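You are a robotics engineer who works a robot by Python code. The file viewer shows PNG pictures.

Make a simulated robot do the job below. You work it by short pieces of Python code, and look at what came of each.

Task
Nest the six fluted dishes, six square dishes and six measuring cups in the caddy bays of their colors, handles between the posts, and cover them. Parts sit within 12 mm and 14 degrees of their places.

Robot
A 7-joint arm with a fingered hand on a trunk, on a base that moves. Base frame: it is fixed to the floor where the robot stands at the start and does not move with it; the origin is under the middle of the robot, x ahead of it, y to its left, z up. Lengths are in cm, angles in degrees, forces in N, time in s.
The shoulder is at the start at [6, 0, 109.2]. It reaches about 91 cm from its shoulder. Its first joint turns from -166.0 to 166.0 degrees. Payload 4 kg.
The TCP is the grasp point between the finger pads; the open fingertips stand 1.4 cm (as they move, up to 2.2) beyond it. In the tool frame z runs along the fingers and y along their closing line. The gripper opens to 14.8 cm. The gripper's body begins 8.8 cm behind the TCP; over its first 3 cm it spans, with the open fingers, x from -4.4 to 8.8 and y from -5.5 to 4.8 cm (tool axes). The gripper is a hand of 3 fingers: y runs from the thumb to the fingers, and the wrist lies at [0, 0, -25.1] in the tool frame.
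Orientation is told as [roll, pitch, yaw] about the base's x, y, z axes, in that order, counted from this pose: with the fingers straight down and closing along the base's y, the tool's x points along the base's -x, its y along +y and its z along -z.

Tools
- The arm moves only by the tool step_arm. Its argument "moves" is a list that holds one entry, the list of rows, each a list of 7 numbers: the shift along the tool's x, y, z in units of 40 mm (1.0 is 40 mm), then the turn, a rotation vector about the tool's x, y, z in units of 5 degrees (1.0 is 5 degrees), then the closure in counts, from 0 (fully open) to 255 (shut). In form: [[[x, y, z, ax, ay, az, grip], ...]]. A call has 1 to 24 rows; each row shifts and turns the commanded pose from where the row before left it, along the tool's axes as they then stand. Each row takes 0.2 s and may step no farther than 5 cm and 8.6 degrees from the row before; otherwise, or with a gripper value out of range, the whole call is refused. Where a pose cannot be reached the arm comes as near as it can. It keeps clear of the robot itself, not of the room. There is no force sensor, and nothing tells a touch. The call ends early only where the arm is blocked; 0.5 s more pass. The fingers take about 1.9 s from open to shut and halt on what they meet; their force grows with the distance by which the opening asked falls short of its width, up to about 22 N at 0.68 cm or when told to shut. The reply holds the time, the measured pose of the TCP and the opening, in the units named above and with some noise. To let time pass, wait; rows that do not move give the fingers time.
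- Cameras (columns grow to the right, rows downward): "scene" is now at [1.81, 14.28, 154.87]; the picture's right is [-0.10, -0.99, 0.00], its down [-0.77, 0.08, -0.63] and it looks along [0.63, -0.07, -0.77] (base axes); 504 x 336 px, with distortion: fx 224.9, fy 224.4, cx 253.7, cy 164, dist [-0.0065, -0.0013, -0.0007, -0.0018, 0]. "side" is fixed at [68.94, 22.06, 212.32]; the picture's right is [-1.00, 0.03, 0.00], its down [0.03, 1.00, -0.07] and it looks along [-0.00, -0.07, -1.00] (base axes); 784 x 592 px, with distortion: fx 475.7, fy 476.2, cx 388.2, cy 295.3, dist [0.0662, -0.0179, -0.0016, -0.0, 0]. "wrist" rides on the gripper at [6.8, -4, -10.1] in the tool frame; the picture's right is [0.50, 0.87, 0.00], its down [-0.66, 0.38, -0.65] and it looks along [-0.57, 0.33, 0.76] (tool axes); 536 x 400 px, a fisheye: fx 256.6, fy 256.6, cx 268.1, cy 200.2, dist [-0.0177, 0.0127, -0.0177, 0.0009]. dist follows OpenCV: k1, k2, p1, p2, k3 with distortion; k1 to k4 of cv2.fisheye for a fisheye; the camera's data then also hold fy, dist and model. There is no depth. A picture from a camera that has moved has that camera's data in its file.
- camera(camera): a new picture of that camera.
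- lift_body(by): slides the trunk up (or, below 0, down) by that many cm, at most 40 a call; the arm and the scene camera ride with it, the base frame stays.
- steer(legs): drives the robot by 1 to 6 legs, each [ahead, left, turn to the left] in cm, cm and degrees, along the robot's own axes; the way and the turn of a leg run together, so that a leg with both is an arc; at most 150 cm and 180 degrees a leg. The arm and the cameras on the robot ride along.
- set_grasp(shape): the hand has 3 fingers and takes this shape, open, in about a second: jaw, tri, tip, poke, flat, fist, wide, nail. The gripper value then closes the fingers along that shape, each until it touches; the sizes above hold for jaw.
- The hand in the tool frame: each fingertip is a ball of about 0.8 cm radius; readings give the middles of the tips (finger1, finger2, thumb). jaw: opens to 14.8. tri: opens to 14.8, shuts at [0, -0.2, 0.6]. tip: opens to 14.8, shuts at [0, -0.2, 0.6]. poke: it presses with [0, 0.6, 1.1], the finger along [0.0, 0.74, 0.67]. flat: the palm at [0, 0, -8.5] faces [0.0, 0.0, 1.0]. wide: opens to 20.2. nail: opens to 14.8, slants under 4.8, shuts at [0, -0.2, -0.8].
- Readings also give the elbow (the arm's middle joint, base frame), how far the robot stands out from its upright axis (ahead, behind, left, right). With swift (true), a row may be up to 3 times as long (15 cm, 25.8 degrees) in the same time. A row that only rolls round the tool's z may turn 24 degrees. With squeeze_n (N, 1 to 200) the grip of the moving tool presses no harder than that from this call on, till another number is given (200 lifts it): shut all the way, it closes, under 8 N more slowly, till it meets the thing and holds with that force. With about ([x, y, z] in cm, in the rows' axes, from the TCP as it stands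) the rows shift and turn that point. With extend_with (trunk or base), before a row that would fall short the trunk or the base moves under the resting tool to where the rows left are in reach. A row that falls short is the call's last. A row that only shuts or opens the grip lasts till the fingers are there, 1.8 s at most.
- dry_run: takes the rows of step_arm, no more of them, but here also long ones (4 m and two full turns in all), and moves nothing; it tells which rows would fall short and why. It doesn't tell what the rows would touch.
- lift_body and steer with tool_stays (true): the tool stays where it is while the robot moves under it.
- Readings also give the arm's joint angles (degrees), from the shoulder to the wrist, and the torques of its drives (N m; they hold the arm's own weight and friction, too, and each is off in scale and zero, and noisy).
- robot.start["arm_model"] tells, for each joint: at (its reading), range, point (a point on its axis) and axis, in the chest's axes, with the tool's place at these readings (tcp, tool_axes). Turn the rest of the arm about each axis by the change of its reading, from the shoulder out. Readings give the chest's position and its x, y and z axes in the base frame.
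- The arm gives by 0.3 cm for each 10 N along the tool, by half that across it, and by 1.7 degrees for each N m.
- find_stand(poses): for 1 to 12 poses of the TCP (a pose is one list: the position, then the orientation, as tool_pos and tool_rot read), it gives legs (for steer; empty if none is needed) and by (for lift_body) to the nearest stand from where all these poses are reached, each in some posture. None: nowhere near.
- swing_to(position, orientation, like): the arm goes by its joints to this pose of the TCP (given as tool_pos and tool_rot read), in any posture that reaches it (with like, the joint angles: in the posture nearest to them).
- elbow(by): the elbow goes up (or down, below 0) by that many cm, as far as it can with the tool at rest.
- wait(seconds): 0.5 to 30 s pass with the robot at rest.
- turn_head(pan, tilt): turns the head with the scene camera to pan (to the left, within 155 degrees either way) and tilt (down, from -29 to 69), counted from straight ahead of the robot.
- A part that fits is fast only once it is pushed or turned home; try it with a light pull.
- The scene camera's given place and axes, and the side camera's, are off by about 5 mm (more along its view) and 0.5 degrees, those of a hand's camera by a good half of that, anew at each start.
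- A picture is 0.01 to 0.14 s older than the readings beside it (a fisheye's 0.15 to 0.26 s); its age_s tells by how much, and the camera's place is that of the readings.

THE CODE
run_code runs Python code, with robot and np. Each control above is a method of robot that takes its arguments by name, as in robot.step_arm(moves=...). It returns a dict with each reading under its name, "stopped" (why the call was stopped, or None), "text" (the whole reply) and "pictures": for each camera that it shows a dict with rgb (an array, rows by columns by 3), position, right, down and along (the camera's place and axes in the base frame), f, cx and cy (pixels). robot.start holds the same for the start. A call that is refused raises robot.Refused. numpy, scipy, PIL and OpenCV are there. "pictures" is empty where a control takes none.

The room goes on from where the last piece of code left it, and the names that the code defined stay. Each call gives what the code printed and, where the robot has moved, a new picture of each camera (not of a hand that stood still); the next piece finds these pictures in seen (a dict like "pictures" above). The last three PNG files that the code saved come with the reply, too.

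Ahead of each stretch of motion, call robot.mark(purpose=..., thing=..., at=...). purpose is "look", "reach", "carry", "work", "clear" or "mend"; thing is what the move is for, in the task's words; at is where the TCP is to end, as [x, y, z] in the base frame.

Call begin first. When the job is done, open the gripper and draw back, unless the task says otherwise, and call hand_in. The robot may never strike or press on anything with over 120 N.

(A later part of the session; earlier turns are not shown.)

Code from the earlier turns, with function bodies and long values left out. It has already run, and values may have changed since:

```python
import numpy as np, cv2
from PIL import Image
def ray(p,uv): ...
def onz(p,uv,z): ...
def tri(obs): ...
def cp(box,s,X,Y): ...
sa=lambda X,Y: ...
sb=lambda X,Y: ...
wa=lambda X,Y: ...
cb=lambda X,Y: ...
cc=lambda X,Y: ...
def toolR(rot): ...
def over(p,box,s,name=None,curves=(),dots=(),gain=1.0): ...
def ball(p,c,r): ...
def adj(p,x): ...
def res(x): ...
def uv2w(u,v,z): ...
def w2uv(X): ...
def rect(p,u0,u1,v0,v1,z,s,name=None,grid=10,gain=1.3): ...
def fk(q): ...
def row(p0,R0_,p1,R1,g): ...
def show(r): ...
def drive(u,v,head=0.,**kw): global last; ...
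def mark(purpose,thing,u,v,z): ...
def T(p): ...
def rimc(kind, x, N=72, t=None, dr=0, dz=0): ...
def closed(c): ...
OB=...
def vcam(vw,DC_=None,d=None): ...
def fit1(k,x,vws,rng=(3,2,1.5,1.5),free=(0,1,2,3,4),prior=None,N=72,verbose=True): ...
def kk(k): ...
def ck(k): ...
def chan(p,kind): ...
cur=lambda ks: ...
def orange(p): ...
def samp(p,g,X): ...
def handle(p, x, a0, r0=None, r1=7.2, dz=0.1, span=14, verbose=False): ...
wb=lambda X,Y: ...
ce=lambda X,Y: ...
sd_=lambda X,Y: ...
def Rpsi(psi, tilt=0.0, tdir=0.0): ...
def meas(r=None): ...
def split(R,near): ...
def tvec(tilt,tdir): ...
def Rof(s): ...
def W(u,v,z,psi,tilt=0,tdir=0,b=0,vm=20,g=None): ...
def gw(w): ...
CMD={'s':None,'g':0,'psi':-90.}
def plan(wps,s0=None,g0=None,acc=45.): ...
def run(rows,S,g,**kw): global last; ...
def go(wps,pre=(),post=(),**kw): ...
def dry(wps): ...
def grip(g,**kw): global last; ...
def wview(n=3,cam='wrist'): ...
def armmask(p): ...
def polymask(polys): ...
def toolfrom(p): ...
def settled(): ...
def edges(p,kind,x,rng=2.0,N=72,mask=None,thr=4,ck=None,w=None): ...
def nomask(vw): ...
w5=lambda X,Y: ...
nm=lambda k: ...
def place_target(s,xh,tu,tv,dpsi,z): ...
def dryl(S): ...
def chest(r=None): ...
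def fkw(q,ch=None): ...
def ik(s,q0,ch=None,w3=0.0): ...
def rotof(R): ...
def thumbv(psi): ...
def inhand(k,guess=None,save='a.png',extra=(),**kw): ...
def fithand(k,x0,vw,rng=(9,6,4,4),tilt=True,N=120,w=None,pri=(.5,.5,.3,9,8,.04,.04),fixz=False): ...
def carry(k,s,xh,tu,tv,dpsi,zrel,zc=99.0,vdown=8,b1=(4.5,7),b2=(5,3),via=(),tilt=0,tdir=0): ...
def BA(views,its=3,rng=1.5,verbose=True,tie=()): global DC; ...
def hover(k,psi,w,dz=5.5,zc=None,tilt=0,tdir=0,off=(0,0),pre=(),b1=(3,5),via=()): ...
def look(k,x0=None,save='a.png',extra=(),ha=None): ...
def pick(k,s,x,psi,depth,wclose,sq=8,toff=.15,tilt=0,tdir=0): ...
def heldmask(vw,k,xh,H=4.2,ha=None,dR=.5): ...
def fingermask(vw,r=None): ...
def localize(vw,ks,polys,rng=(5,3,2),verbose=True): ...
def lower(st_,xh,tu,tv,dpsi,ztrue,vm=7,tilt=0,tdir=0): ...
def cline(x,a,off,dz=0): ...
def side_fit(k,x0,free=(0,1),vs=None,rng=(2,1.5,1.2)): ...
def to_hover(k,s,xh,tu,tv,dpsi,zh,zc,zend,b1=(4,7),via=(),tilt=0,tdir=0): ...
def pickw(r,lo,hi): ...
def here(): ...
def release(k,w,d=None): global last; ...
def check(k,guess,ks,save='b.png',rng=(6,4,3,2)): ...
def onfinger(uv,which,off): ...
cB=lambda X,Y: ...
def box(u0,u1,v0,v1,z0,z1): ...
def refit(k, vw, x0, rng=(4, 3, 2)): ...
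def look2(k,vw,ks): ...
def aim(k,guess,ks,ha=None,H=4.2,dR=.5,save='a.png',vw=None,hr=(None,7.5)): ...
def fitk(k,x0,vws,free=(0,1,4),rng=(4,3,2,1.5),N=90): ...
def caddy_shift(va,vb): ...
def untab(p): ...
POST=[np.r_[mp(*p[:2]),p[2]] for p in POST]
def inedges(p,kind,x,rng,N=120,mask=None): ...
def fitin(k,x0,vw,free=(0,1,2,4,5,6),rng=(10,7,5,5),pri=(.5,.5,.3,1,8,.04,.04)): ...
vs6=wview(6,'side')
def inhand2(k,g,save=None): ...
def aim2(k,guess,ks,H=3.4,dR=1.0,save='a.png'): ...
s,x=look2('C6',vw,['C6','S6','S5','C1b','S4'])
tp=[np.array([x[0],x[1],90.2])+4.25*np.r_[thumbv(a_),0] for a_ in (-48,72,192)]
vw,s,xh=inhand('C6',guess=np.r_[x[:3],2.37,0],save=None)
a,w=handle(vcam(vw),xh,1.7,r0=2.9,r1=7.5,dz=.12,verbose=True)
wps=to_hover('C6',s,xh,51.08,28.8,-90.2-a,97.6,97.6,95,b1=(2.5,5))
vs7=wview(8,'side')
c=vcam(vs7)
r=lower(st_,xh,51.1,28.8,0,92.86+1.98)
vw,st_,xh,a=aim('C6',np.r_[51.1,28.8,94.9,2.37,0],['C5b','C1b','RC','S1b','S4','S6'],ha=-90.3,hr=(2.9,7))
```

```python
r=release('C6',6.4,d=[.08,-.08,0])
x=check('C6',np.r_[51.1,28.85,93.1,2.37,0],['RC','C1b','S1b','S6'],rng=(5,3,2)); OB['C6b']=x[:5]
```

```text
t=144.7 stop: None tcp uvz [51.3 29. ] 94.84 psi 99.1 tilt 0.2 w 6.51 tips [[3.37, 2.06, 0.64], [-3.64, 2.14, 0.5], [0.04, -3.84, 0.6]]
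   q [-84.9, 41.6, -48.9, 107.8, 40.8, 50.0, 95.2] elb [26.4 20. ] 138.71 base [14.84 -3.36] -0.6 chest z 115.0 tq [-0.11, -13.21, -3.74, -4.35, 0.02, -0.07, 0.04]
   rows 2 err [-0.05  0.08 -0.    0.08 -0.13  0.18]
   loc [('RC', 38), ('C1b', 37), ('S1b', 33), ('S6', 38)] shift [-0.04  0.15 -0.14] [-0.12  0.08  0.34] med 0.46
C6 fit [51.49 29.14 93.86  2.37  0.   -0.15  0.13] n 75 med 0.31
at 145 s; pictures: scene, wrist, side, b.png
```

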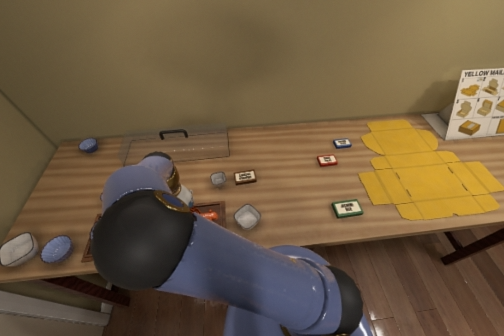

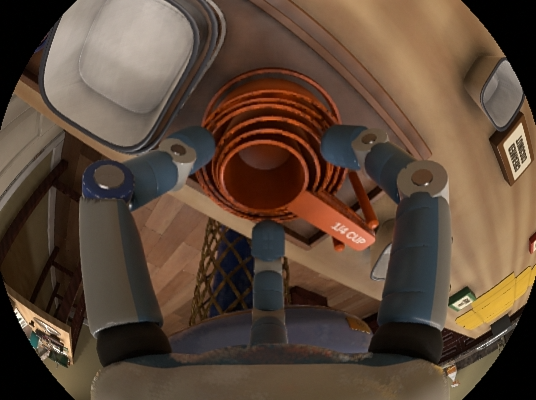

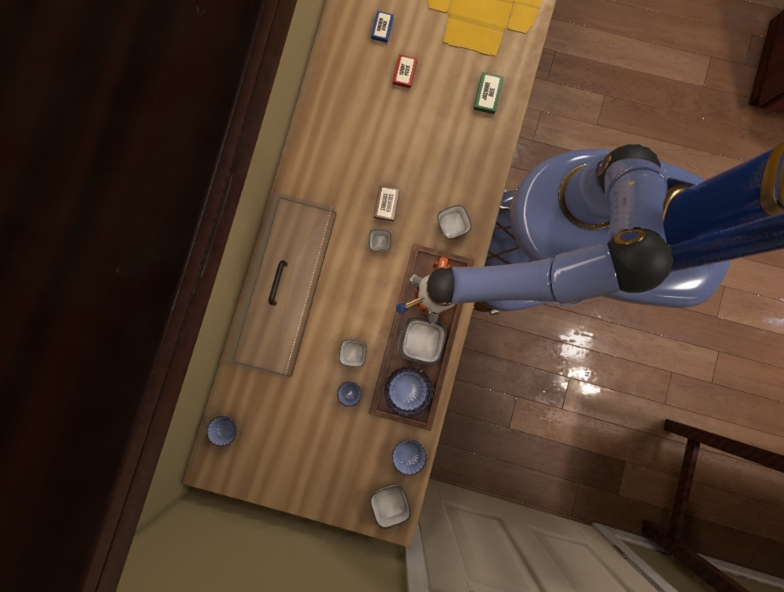

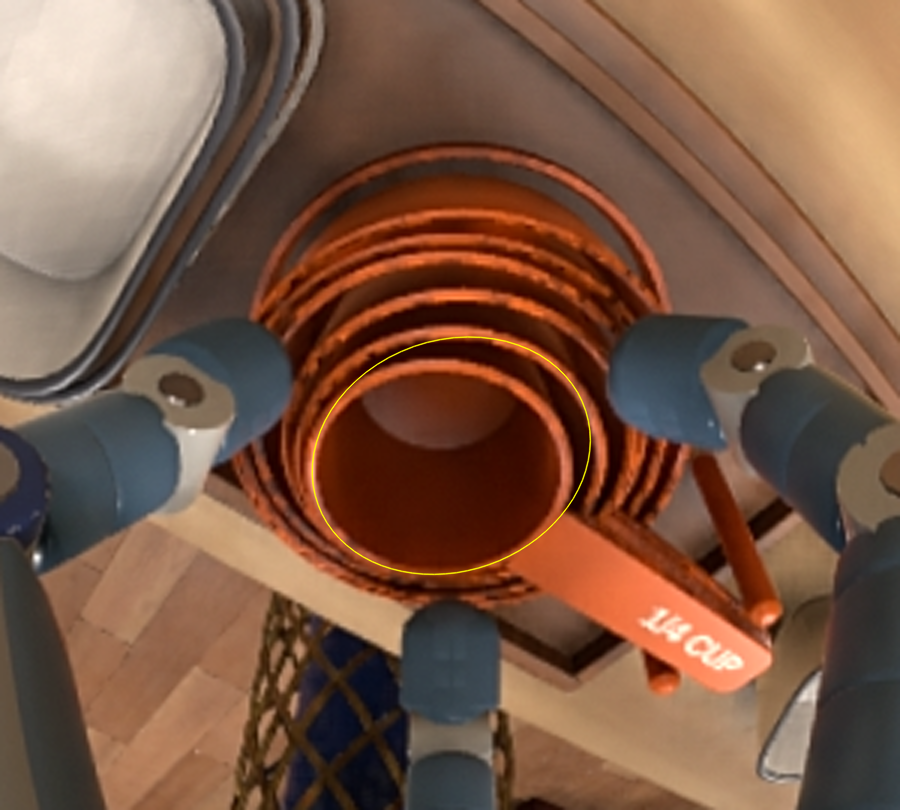

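```python
vw=wview(5); localize(vw,['RC','C1b','S1b','S6'],fingermask(vw)); c=vcam(vw)
P=np.array([onz(c,cp((118,20),3,X,Y),93.1) for X,Y in [(313,470),(568,470),(440,366),(440,571)]]); print(P.round(2))
x=fithand('C6',np.r_[P[:,:2].mean(0),93.1,2.37,0],vw,rng=(2,1.5,1.5),tilt=True); OB['C6b']=x[:5]
print([onz(c,cp((118,20),3,X,Y),x[2]+.12).round(2) for X,Y in [(570,515),(765,645),(510,565),(715,688)]])
over(c,(210,120,400,270),6,'a.png',[closed(rimc('C',x))]+[ball(c,p,.3) for p in POST],gain=1.4)
```

```text
loc [('RC', 38), ('C1b', 37), ('S1b', 33), ('S6', 38)] shift [-0.04  0.15 -0.14] [-0.12  0.08  0.34] med 0.46
[[49.38 30.79 93.1 ]
 [52.34 27.16 93.1 ]
 [52.5  30.31 93.1 ]
 [48.9  27.4  93.1 ]]
C6 fit [50.6  28.81 93.02  2.37  0.   -0.02  0.01] n 106 med 0.16
[array([51.63, 26.41, 93.14]), array([51.9 , 19.89, 93.14]), array([49.94, 26.44, 93.14]), array([50.12, 19.59, 93.14])]
at 145 s; pictures: a.png
```

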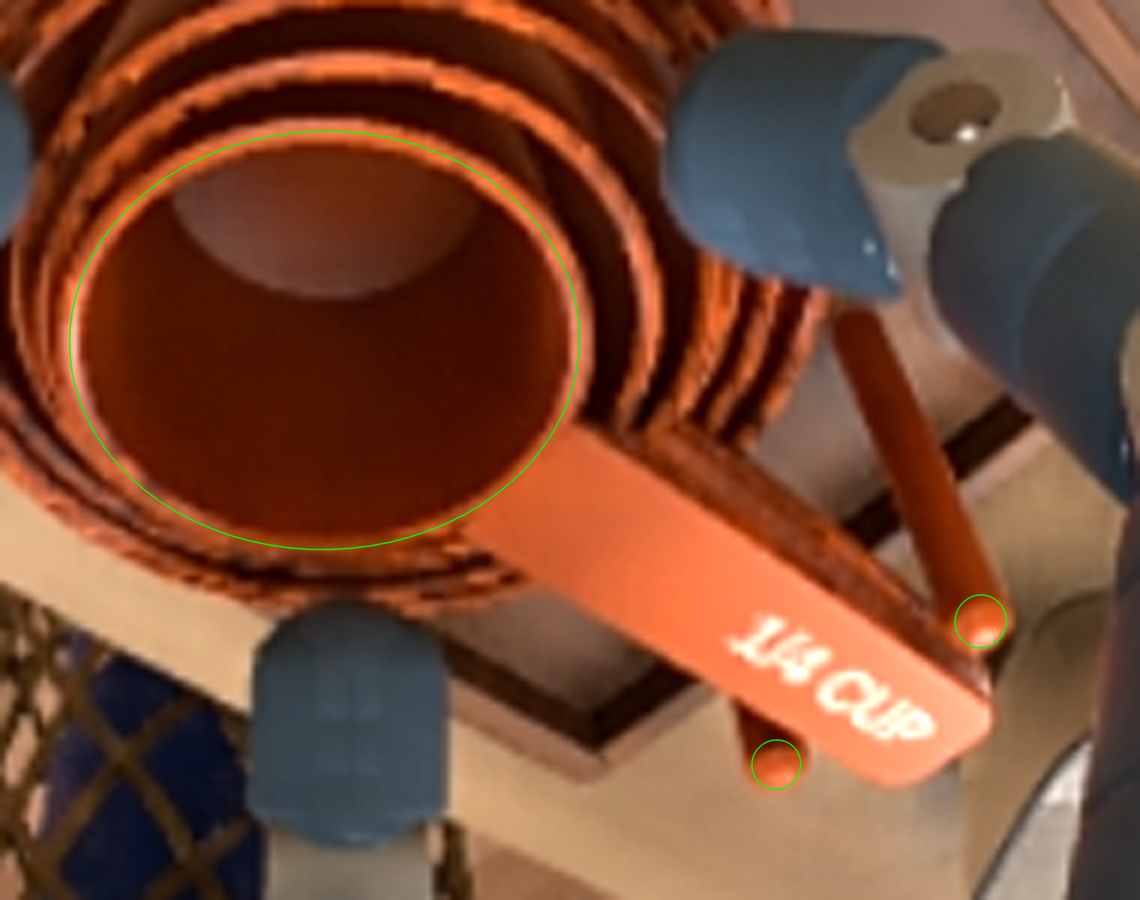

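```python
s=here(); mark('clear',nm('C6'),s[0],s[1],97.2)
r=go([W(s[0],s[1],97.2,s[3],g=gw(11.2))])
x=OB['S3']; mark('reach',nm('S3'),x[0],x[1],90.3)
r=drive(15.0,49.3); CMD['s']=None
vs8=wview(6,'side'); cc_,mp2=caddy_shift(vs6,vs8); print(cc_,[(mp2(51.1,v)-[51.1,v]).round(2) for v in (21.6,54.2)])
rect(untab(vcam(vs8)),25.2,100,-4.8,95,86.85,11,'c.png',grid=5)
```

```text
t=145.8 stop: None tcp uvz [51.17 28.89] 97.26 psi 99.1 tilt 0.2 w 10.85 tips [[5.48, 3.21, 0.53], [-5.53, 3.19, 0.71], [0.03, -6.34, 0.61]]
   q [-86.9, 39.7, -52.1, 107.0, 39.0, 53.2, 96.3] elb [25.4 19.3] 139.41 base [14.84 -3.36] -0.6 chest z 114.97 tq [0.21, -12.15, -3.52, -4.89, 0.05, -0.02, 0.02]
   rows 3 err [-0.17 -0.03  0.06  0.05 -0.13  0.18]
leg [-0.11 52.67  0.6 ]
t=150.1 stop: None tcp uvz [51.27 82.44] 97.34 psi 99.8 tilt 0.1 w 10.9 tips [[5.48, 3.21, 0.53], [-5.53, 3.19, 0.71], [0.03, -6.34, 0.61]]
   q [-86.9, 39.7, -52.1, 107.0, 39.0, 53.2, 96.3] elb [25.2 72.5] 139.61 base [15.32 49.51] -0.1 chest z 114.91 tq [0.08, -13.04, -3.62, -4.42, 0.04, -0.13, -0.03]
0.954291440342649 [array([-0.01,  0.  ]), array([0.02, 0.  ])]
at 150 s; pictures: scene, wrist, side, c.png
```

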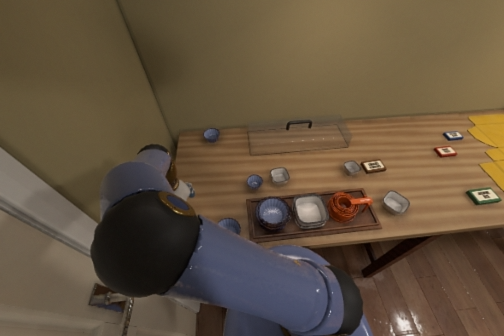

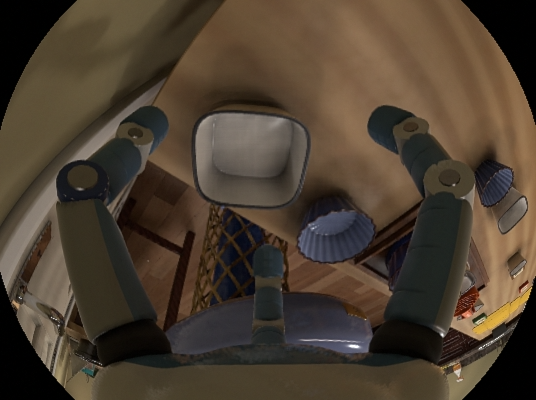

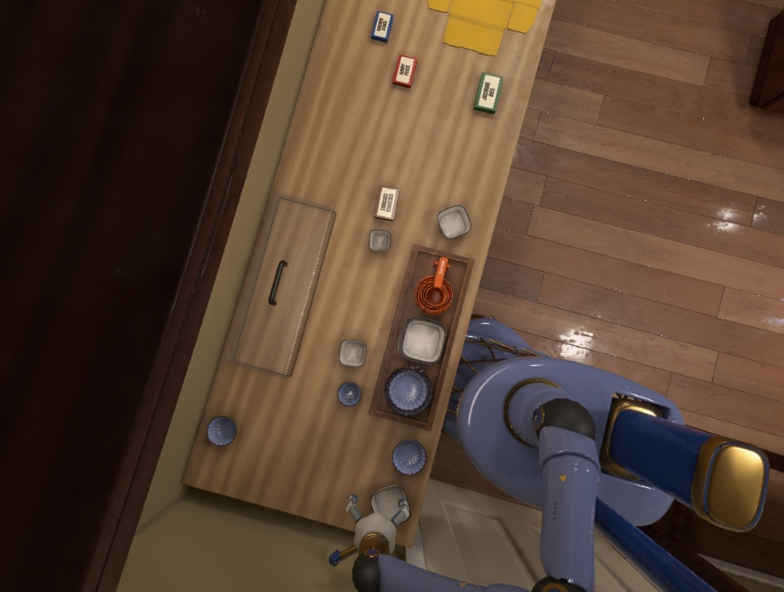

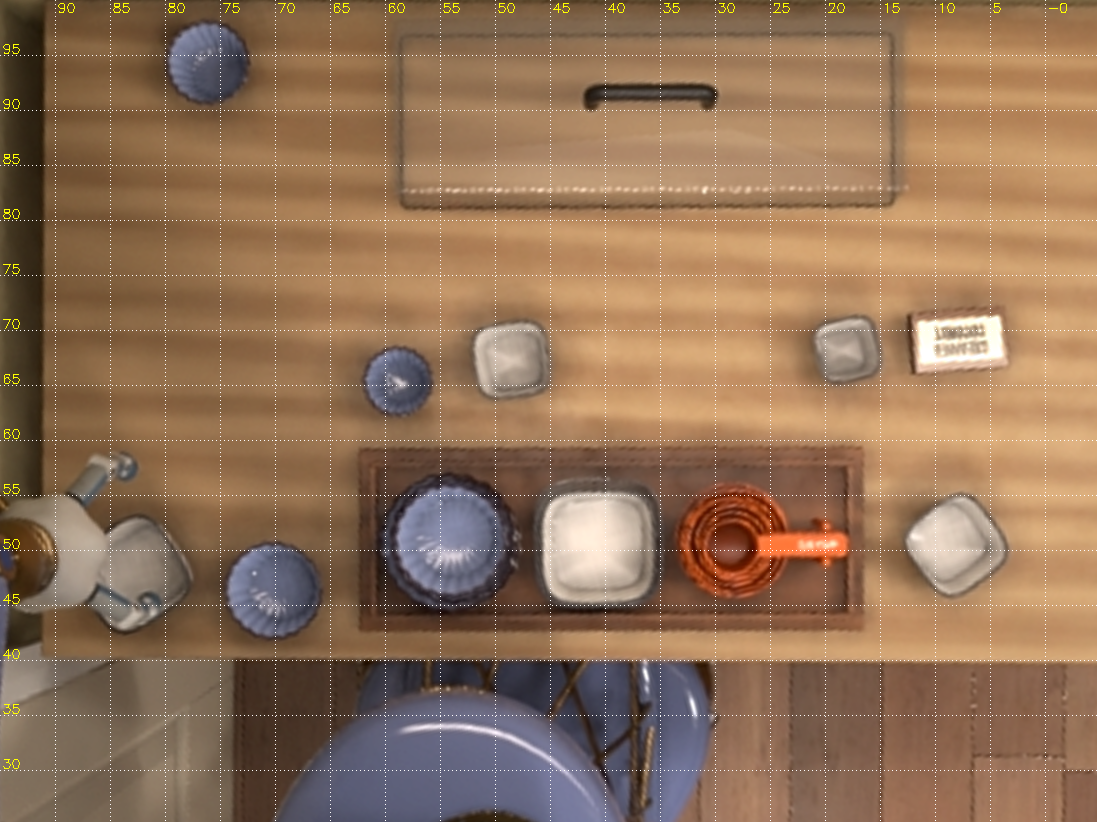

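```python
CMD['psi']=-260
vw=wview(); s,x=look2('S3',vw,['S3','F4','F6','S5','S6','S4'])
xi=fitin('S3',np.r_[x[:3],x[3]-.17,x[4]],vw,free=(0,1,3,4))
psi=-180+xi[4]; c=here(); d=c-s; p=xi[:2]-.5*thumbv(psi)+d[:2]; z=xi[2]-.65+.58+d[2]-.06
wps=[W(p[0],p[1],z+3.6,psi,b=(2,1.2),vm=16),W(p[0],p[1],z,psi,vm=9)]; S=dry(wps); print(S[:,:4].round(1).T)
assert abs(xi[3]-4.2)<.12
r=go(wps,post=[gw(7.8)],squeeze_n=8); pickw(r,8.2,10.2)
vw,s,xh=inhand2('S3',xi,save='a.png')
```

```text
loc [('S3', 90), ('F4', 69), ('F6', 78), ('S5', 64), ('S6', 25), ('S4', 60)] shift [0.19 0.33 0.06] [0.25 0.36 0.21] med 0.27
S3 refit [ 48.03  81.82  90.27   4.39 -56.76]
   true tcp [  51.55   82.71   97.29 -260.08   -0.04    0.01]
S3 inner fit [ 48.08  81.83  90.27   4.24 -56.43   0.     0.  ] n 120 med 0.24
8 every row is in reach
[[  51.4   51.2   50.6   49.9   49.2   48.6   48.2   48.2   48.2]
 [  82.4   82.3   82.1   81.8   81.5   81.2   81.1   81.1   81.1]
 [  97.2   97.    96.4   95.6   94.9   94.1   92.5   90.9   90.1]
 [-260.1 -258.6 -254.6 -249.5 -244.4 -239.3 -236.4 -236.4 -236.4]]
t=153.2 stop: None tcp uvz [47.88 80.98] 90.03 psi 123.7 tilt 0.2 w 8.87 tips [[4.45, 2.44, 0.54], [-4.43, 2.24, 0.59], [-0.06, -5.53, 0.57]]
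   q [-81.8, 40.6, -39.5, 115.7, 41.2, 38.5, 71.6] elb [26.6 72.7] 138.8 base [15.32 49.49] -0.1 chest z 114.91 tq [-0.21, -12.81, -2.91, -3.87, 0.03, -0.05, 0.02]
   rows 9 err [-0.28 -0.1  -0.05  0.13 -0.22 -0.03]
S3 inner fit [ 47.83  81.27  90.21   4.24 -57.39   0.01  -0.  ] n 120 med 0.19
   tcp [  48.09   80.91   89.99 -236.41   -0.26   -0.17] rel [0.44 0.03 0.22]
at 153 s; pictures: scene, wrist, side, a.png
```

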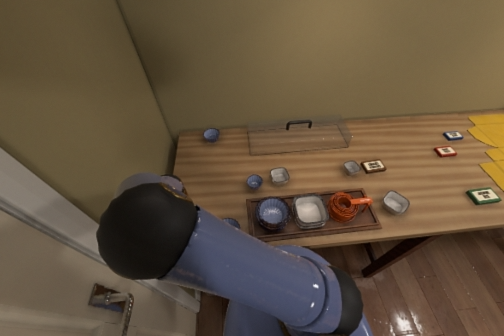

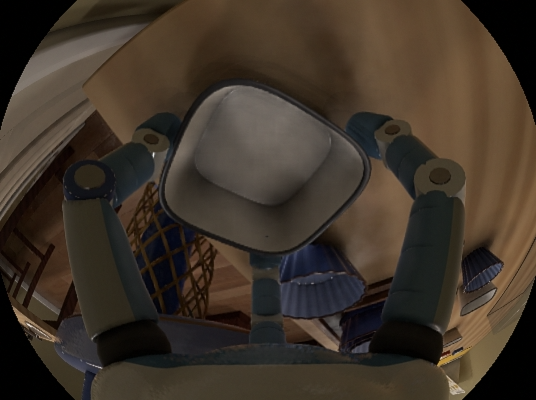

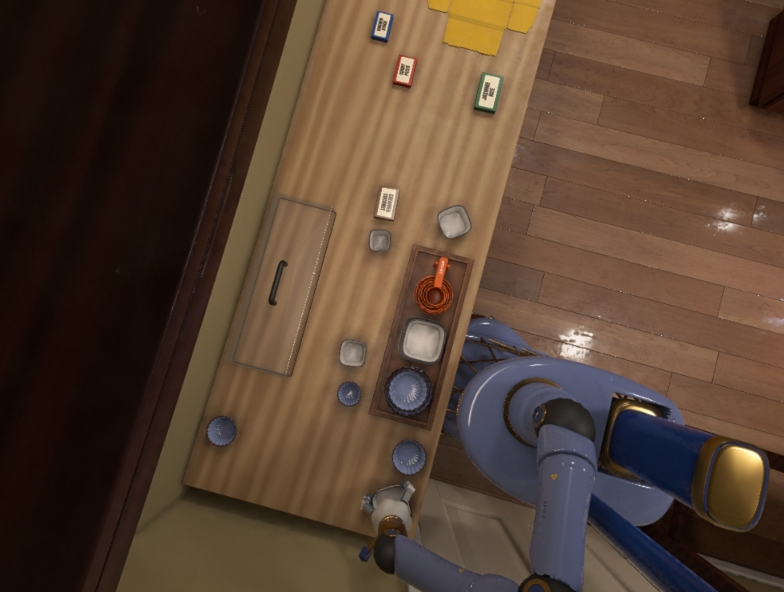

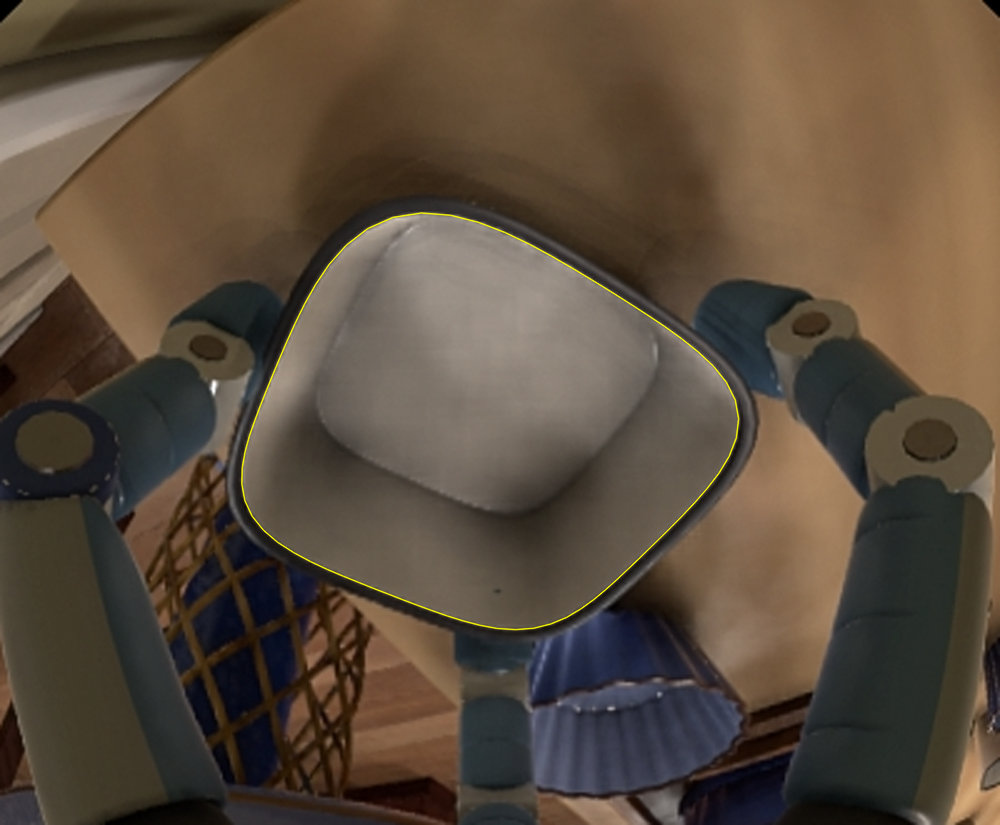

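```python
wps=carry('S3',s,xh,51.0,40.55,.8-xh[4],93.6,zc=96.3,b1=(3,6),b2=(2.5,1.8)); S=dry(wps); r=go(wps)
vw,st_,xh=aim2('S3',np.r_[51.0,40.55,93.8,xi[3],1],['S1b','F1b','S5','C4b','C1b','S6'])
```

```text
14 every row is in reach
t=156.5 stop: None tcp uvz [51.06 40.55] 93.7 psi -178.1 tilt 0.1 w 8.85 tips [[4.46, 2.49, 0.62], [-4.36, 2.37, 0.62], [0.0, -5.43, 0.58]]
   q [-19.8, 21.8, -40.0, 136.1, 28.4, 30.0, -45.1] elb [36.2 52.6] 145.13 base [15.32 49.49] -0.1 chest z 114.89 tq [0.15, -8.58, -1.35, -4.02, -0.07, 0.07, 0.02]
   rows 14 err [-0.38 -0.04  0.1   0.12 -0.1  -0.  ]
S3 inner fit [50.84 40.62 93.92  4.24  1.16 -0.    0.01] n 116 med 0.11
   loc [('S1b', 10), ('F1b', 5), ('S5', 52), ('C4b', 78), ('C1b', 63), ('S6', 45)] shift [-0.17  0.17  0.19] [-0.02 -0.06  0.19] med 0.41
S3 inner fit [50.68 40.8  94.11  4.24  1.35 -0.    0.  ] n 117 med 0.09
   tcp [  51.22   40.64   93.7  -178.09   -0.04   -0.02] true [51.05 40.82 93.89] rel [0.38 0.01 0.22]
at 156 s; pictures: scene, wrist, side, a.png
```

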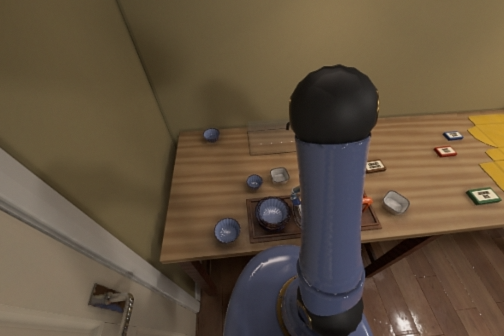

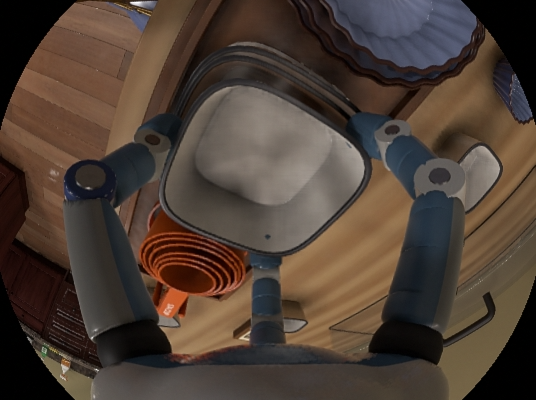

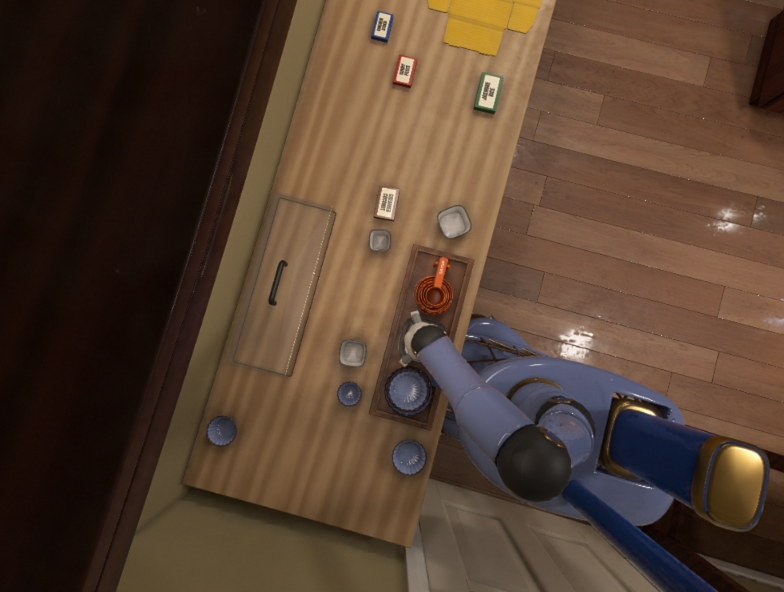

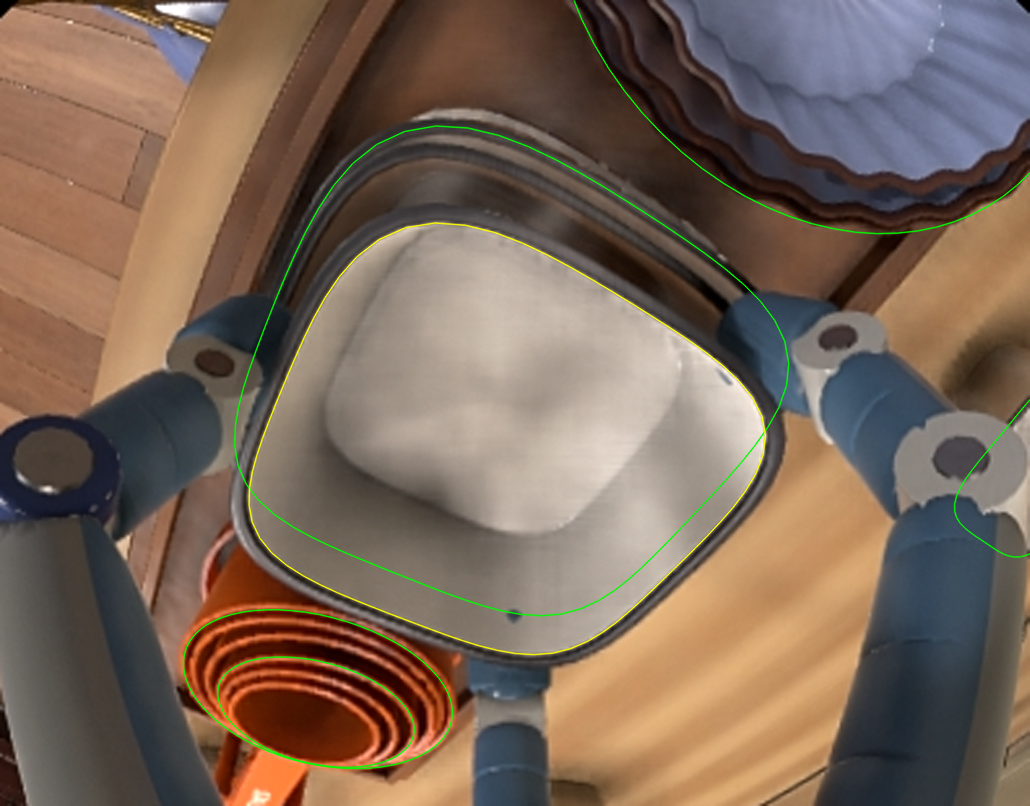

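```python
r=release('S3',10.7,d=[.2,-.15,-.2])
vw=wview(); localize(vw,['F1b','S5','C4b','C1b','S6'],fingermask(vw)); x=fitin('S3',np.r_[50.8,40.65,91.75,xi[3],1],vw,rng=(7,5,4)); OB['S3b']=np.r_[x[:3],4.39,x[4]]
over(vcam(vw),(118,20,418,290),3,'b.png',[(closed(rimc('S',x)),(255,255,0))],gain=1.3)
assert abs(x[2]-91.75)<.5 and abs(x[5])+abs(x[6])<.06
wps=hover('F4',-135,10.7,zc=96.2,dz=5.4,b1=(1.5,4)); S=dry(wps); r=go(wps)
vw=wview(); s,x=look2('F4',vw,['F4','F6','S5','F1b','F5'])
xi=fitin('F4',np.r_[x[:3],x[3]-.13,0],vw,free=(0,1,3))
over(vcam(vw),(0,0,536,400),2.2,'a.png',cur(['F6','F5','S5'])+[(closed(rimc('F',xi)),(255,255,0))],gain=1.4)
```

```text
t=158.1 stop: None tcp uvz [51.45 40.43] 93.51 psi -178.1 tilt 0.1 w 10.71 tips [[5.25, 3.03, 0.61], [-5.34, 3.09, 0.58], [0.04, -6.22, 0.54]]
   q [-19.1, 22.4, -39.4, 135.6, 28.9, 29.9, -45.6] elb [36.5 52.4] 144.89 base [15.32 49.49] -0.1 chest z 114.89 tq [0.13, -8.87, -1.27, -3.61, 0.01, -0.03, 0.0]
   rows 2 err [-0.19 -0.01  0.11  0.12 -0.1  -0.  ]
   loc [('S5', 53), ('C4b', 72), ('C1b', 58), ('S6', 44)] shift [-0.24  0.22 -0.03] [-0.06 -0.03  0.26] med 0.3
S3 inner fit [50.73 40.61 91.64  4.24  1.35  0.    0.  ] n 120 med 0.1
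10 every row is in reach
t=160.6 stop: None tcp uvz [46.44 69.08] 95.52 psi -135.2 tilt 0.1 w 10.72 tips [[5.25, 3.03, 0.61], [-5.34, 3.09, 0.58], [0.04, -6.22, 0.54]]
   q [-61.7, 16.6, -25.8, 133.9, 13.7, 31.7, -19.8] elb [28.8 59.8] 146.31 base [15.32 49.49] -0.1 chest z 114.92 tq [0.32, -8.42, -0.47, -4.29, 0.06, -0.11, -0.02]
   rows 10 err [-0.19 -0.25 -0.16 -0.2  -0.   -0.14]
   loc [('F4', 76), ('F6', 69), ('S5', 50), ('F1b', 25), ('F5', 23)] shift [-0.08  0.18  0.14] [-0.2  -0.12  0.08] med 0.2
F4 refit [46.72 69.31 90.08  4.22 -0.11]
   true tcp [  46.48   69.4    95.76 -135.06   -0.09   -0.08]
F4 inner fit [46.69 69.31 90.08  4.08  0.    0.    0.  ] n 120 med 0.72
at 161 s; pictures: scene, wrist, side, b.png, a.png
```

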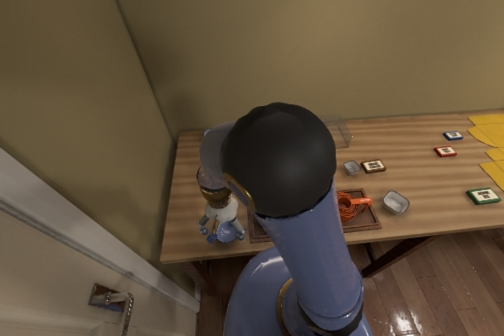

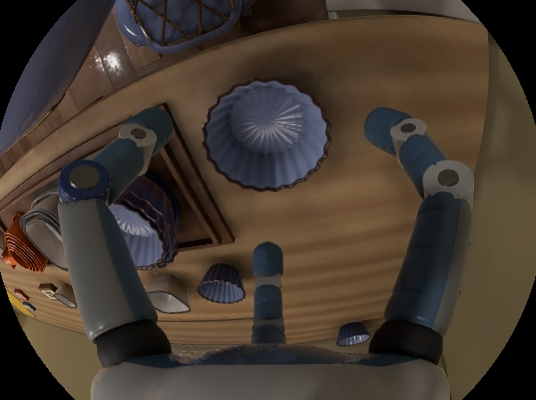

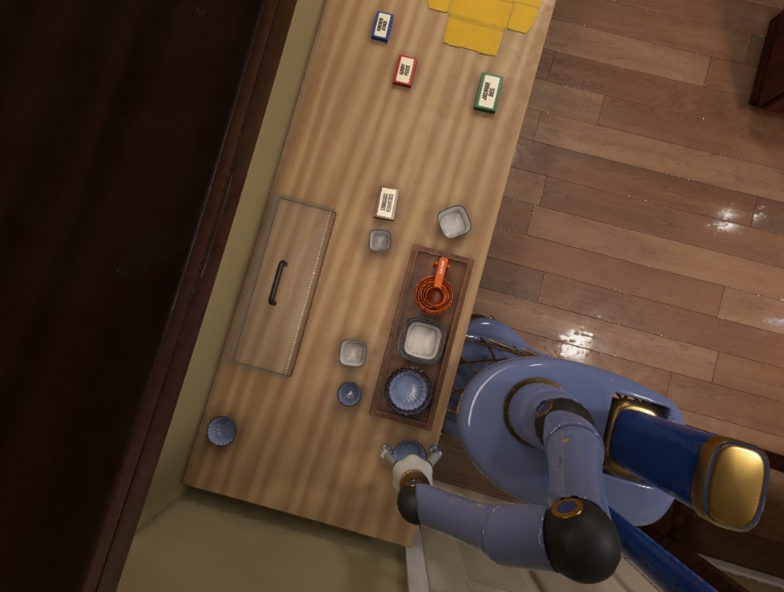

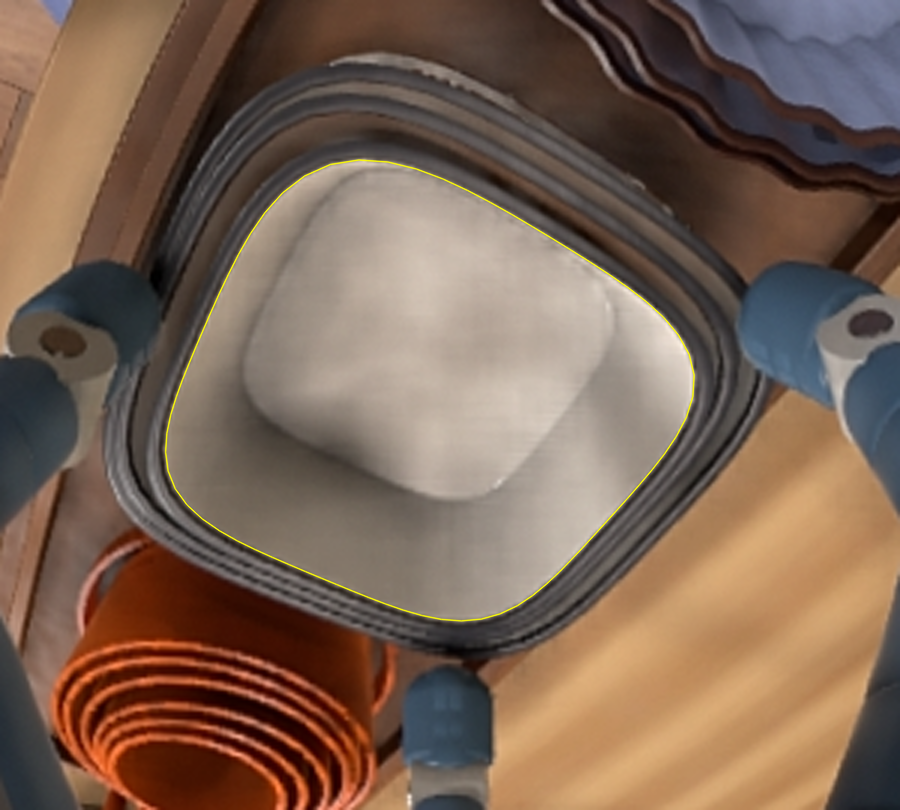

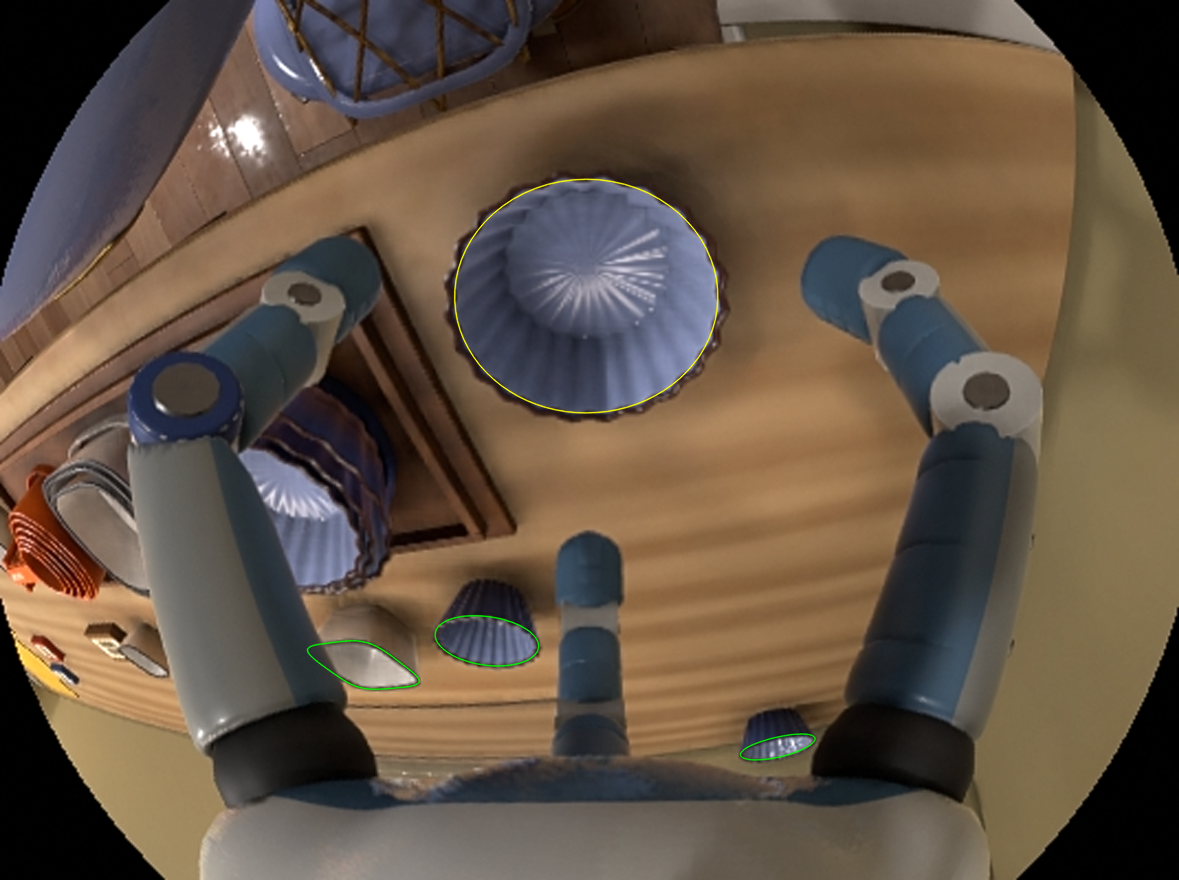

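```python
c=vcam(vw); a_,b_=[onz(c,cp((40*0,0),2.2,X,Y),87.15) for X,Y in [(510,262),(666,262)]]; print('F4 floor radius',np.linalg.norm(a_-b_)/2,(a_+b_)/2)
r=pick('F4',s,xi,-135,.65,6.6,toff=.1); pickw(r,7,8.6)
vw,s,xh=inhand2('F4',xi)
wps=carry('F4',s,xh,51.1,53.35,30,93.65,zc=96.1,b1=(2.5,4),b2=(2.5,1.6)); S=dry(wps); r=go(wps)
vw,st_,xh=aim2('F4',np.r_[51.1,53.35,93.8,xi[3],0],['F1b','S1b','S5','F6','F5','S6'],dR=1.5)
```

```text
F4 floor radius 2.7311884207774733 [46.34030188 69.46676674 87.15      ]
t=163.0 stop: None tcp uvz [46.62 69.23] 89.82 psi -135.0 tilt 0.2 w 7.3 tips [[3.74, 2.23, 0.54], [-3.72, 2.17, 0.63], [-0.1, -4.51, 0.51]]
   q [-54.5, 26.4, -18.3, 134.4, 21.9, 21.9, -27.4] elb [32.4 63.4] 143.78 base [15.32 49.49] -0.1 chest z 114.92 tq [0.14, -10.23, -0.77, -3.29, 0.02, -0.03, 0.01]
   rows 5 err [-0.28 -0.05 -0.04  0.   -0.14  0.14]
F4 inner fit [46.94 69.32 90.1   4.08  0.   -0.   -0.01] n 119 med 0.76
   tcp [  46.72   69.37   89.75 -135.07   -0.03    0.07] rel [-0.12  0.19  0.35]
8 every row is in reach
t=165.1 stop: None tcp uvz [50.69 53.37] 93.74 psi -105.3 tilt 0.3 w 7.21 tips [[3.69, 2.14, 0.57], [-3.68, 2.24, 0.42], [-0.02, -4.38, 0.48]]
   q [-29.9, 17.1, -24.1, 138.8, 15.1, 26.5, -81.8] elb [33.2 54.9] 146.27 base [15.32 49.49] -0.1 chest z 114.89 tq [-0.32, -8.19, -0.51, -3.56, 0.0, -0.12, 0.07]
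   rows 8 err [-0.2   0.09  0.09 -0.23 -0.26  0.18]
F4 inner fit [50.9  53.38 94.04  4.08  0.   -0.   -0.02] n 118 med 0.76
   loc [('F1b', 13), ('S1b', 25), ('S5', 73), ('F6', 34)] shift [0.08 0.13 0.16] [-0.02 -0.05  0.14] med 0.36
F4 inner fit [50.97 53.52 94.2   4.08  0.   -0.   -0.02] n 118 med 0.77
   tcp [  50.7    53.32   93.55 -105.12   -0.29    0.29] true [50.78 53.45 93.71] rel [-0.11  0.17  0.49]
at 165 s; pictures: scene, wrist, side, a.png
```

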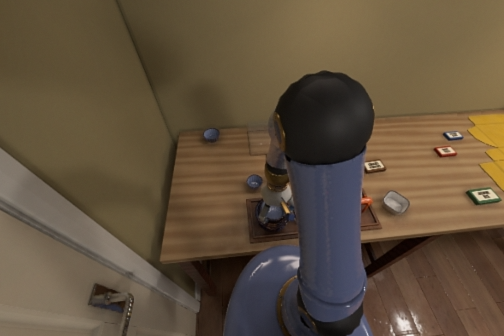

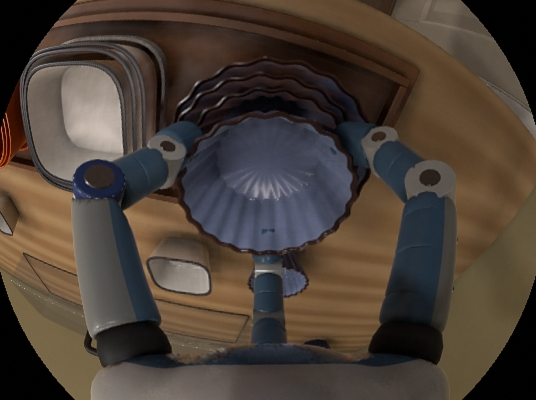

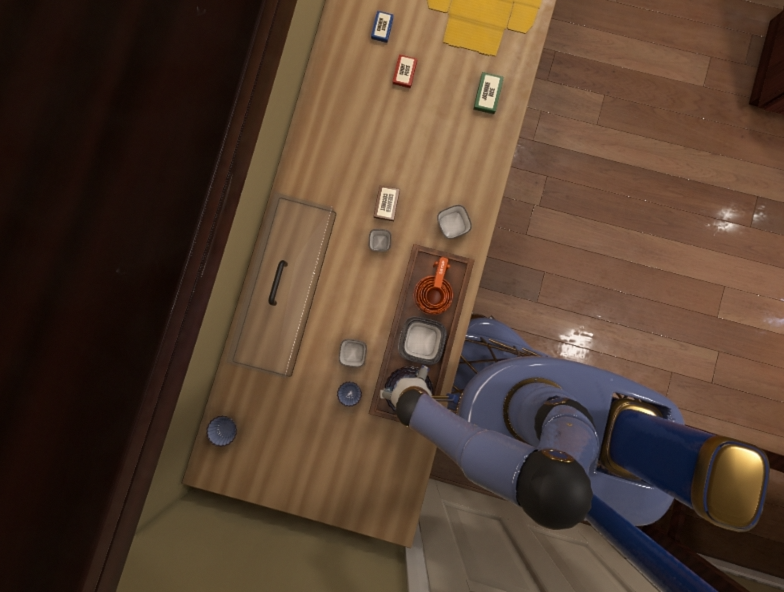

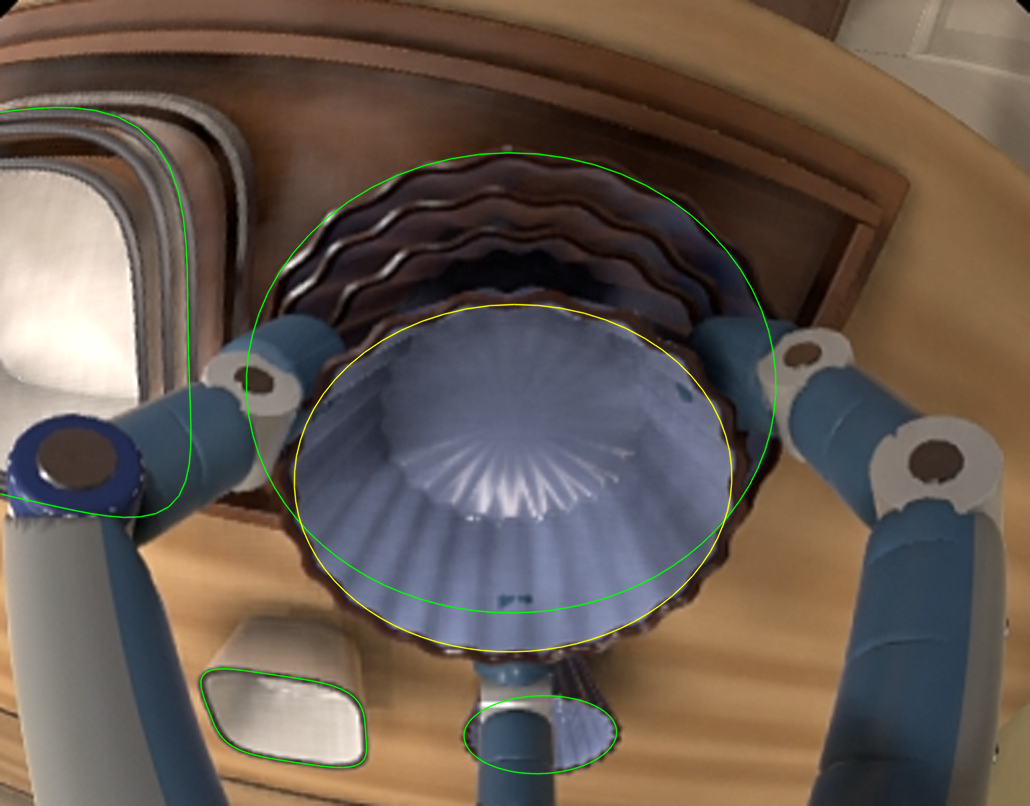

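```python
r=release('F4',9.2)
vw=wview(); localize(vw,['F1b','S1b','S5','F6'],fingermask(vw)); x=fitin('F4',np.r_[51.0,53.5,91.85,xi[3],0],vw,rng=(7,5,4)); OB['F4b']=np.r_[x[:3],4.22,0]
over(vcam(vw),(118,20,418,290),3,'b.png',[(closed(rimc('F',x)),(255,255,0))],gain=1.3)
assert abs(x[2]-91.85)<.5 and abs(x[5])+abs(x[6])<.06
PH,TH=-5.,23.
def pinch_tcp(x,depth=.7,R=3.64):
    e=np.r_[thumbv(PH),0]; Rt=Rpsi(PH,TH,PH); wall=np.array([x[0],x[1],x[2]-depth])-(R-depth*.45)*e
    return wall+.23*Rt[:,1]-.55*Rt[:,2],Rt[:,2]
x5=OB['F5'].copy(); x5[2]=89.97; p,zt=pinch_tcp(x5); h=p-5*zt; print(p,h)
dryl([(51,53.4,96.5,-105),(*h,PH,*tvec(TH,PH)),(*p,PH,*tvec(TH,PH)),(p[0]-2,p[1]-1,96.5,PH,*tvec(TH,PH)),(51.3,57,96.5,-95,*tvec(TH,-95)),(51.3,57,93.8,-95,*tvec(TH,-95))])
c=here(); mark('reach',nm('F5'),*p)
wps=[dict(s=np.r_[c[0],c[1],96.3,c[3:]],b=(1.5,4),vm=20,g=None),W(h[0]-.8,h[1],96.3,PH,TH,PH,b=(6,1.8),vm=22,g=gw(2.9)),W(*h,PH,TH,PH,vm=12)]
S=dry(wps); print(S.round(1).T)
```

```text
t=166.6 stop: None tcp uvz [50.65 53.36] 93.78 psi -105.3 tilt 0.3 w 9.42 tips [[4.84, 2.79, 0.54], [-4.85, 2.81, 0.59], [0.04, -5.47, 0.53]]
   q [-30.0, 17.0, -24.2, 138.9, 15.1, 26.5, -81.7] elb [33.4 54.6] 146.29 base [15.32 49.49] -0.1 chest z 114.89 tq [-0.17, -8.26, -0.41, -3.87, 0.03, -0.22, 0.01]
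   rows 1 err [-0.23  0.07  0.13 -0.23 -0.26  0.18]
   loc [('F1b', 37), ('S1b', 23), ('S5', 76), ('F6', 34)] shift [-0.08  0.01  0.14] [-0.05 -0.15  0.26] med 0.47
F4 inner fit [51.3  53.75 92.18  4.08  0.    0.07 -0.06] n 118 med 0.74
Traceback (most recent call last):
  File "code81", line 5, in <module>
    assert abs(x[2]-91.85)<.5 and abs(x[5])+abs(x[6])<.06
           ^^^^^^^^^^^^^^^^^^^^^^^^^^^^^^^^^^^^^^^^^^^^^^
AssertionError
at 167 s; pictures: scene, wrist, side, b.png
```

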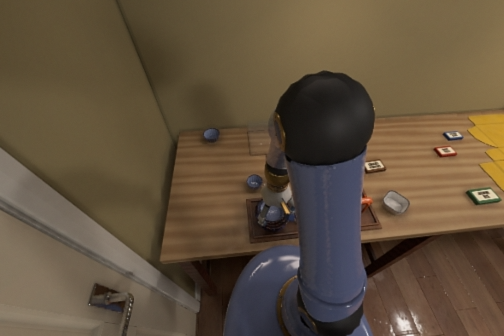

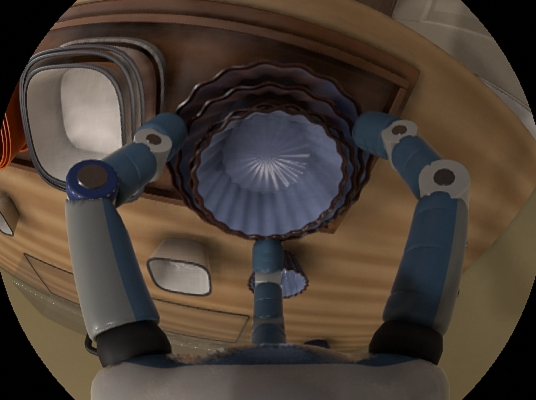

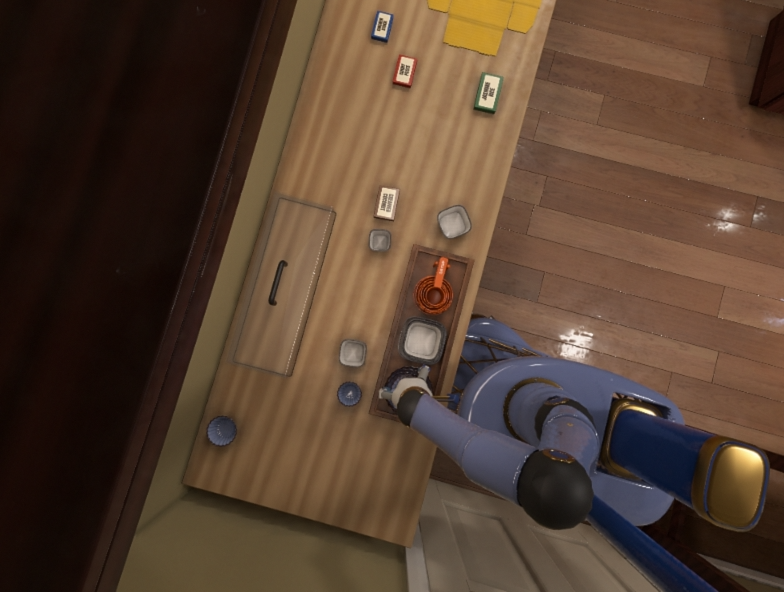

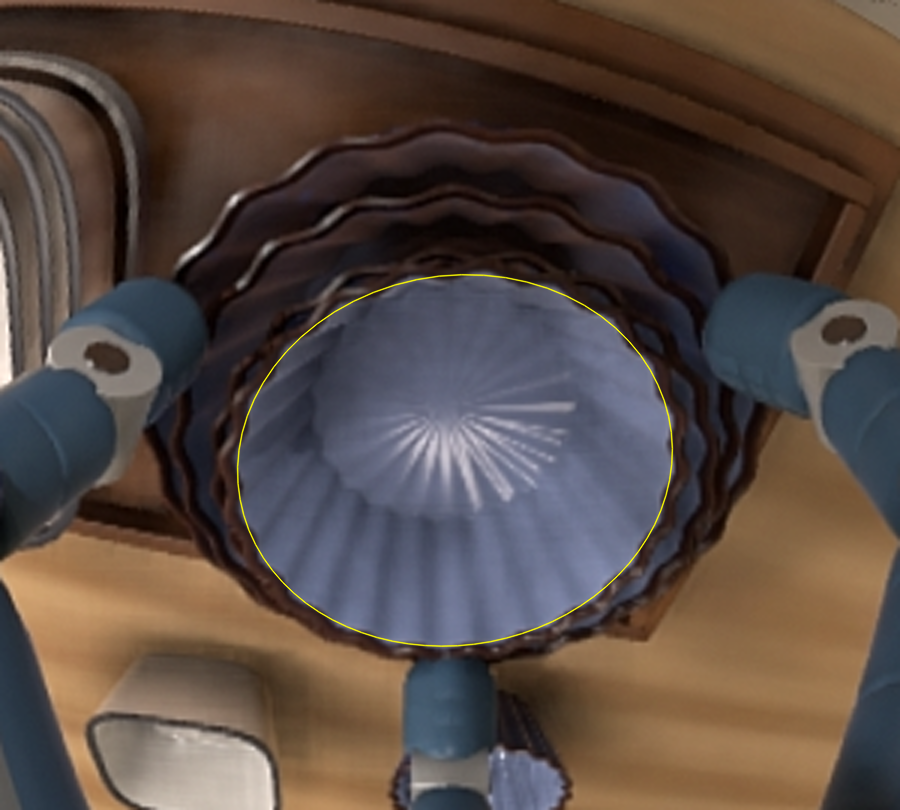

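```python
import inspect
vw=wview(4)
Image.fromarray(cv2.resize(np.clip(vw['p']['rgb']*1.3,0,255).astype(np.uint8),None,fx=2.4,fy=2.4,interpolation=cv2.INTER_CUBIC)).save('a.png')
```

```text
at 167 s; pictures: a.png
```

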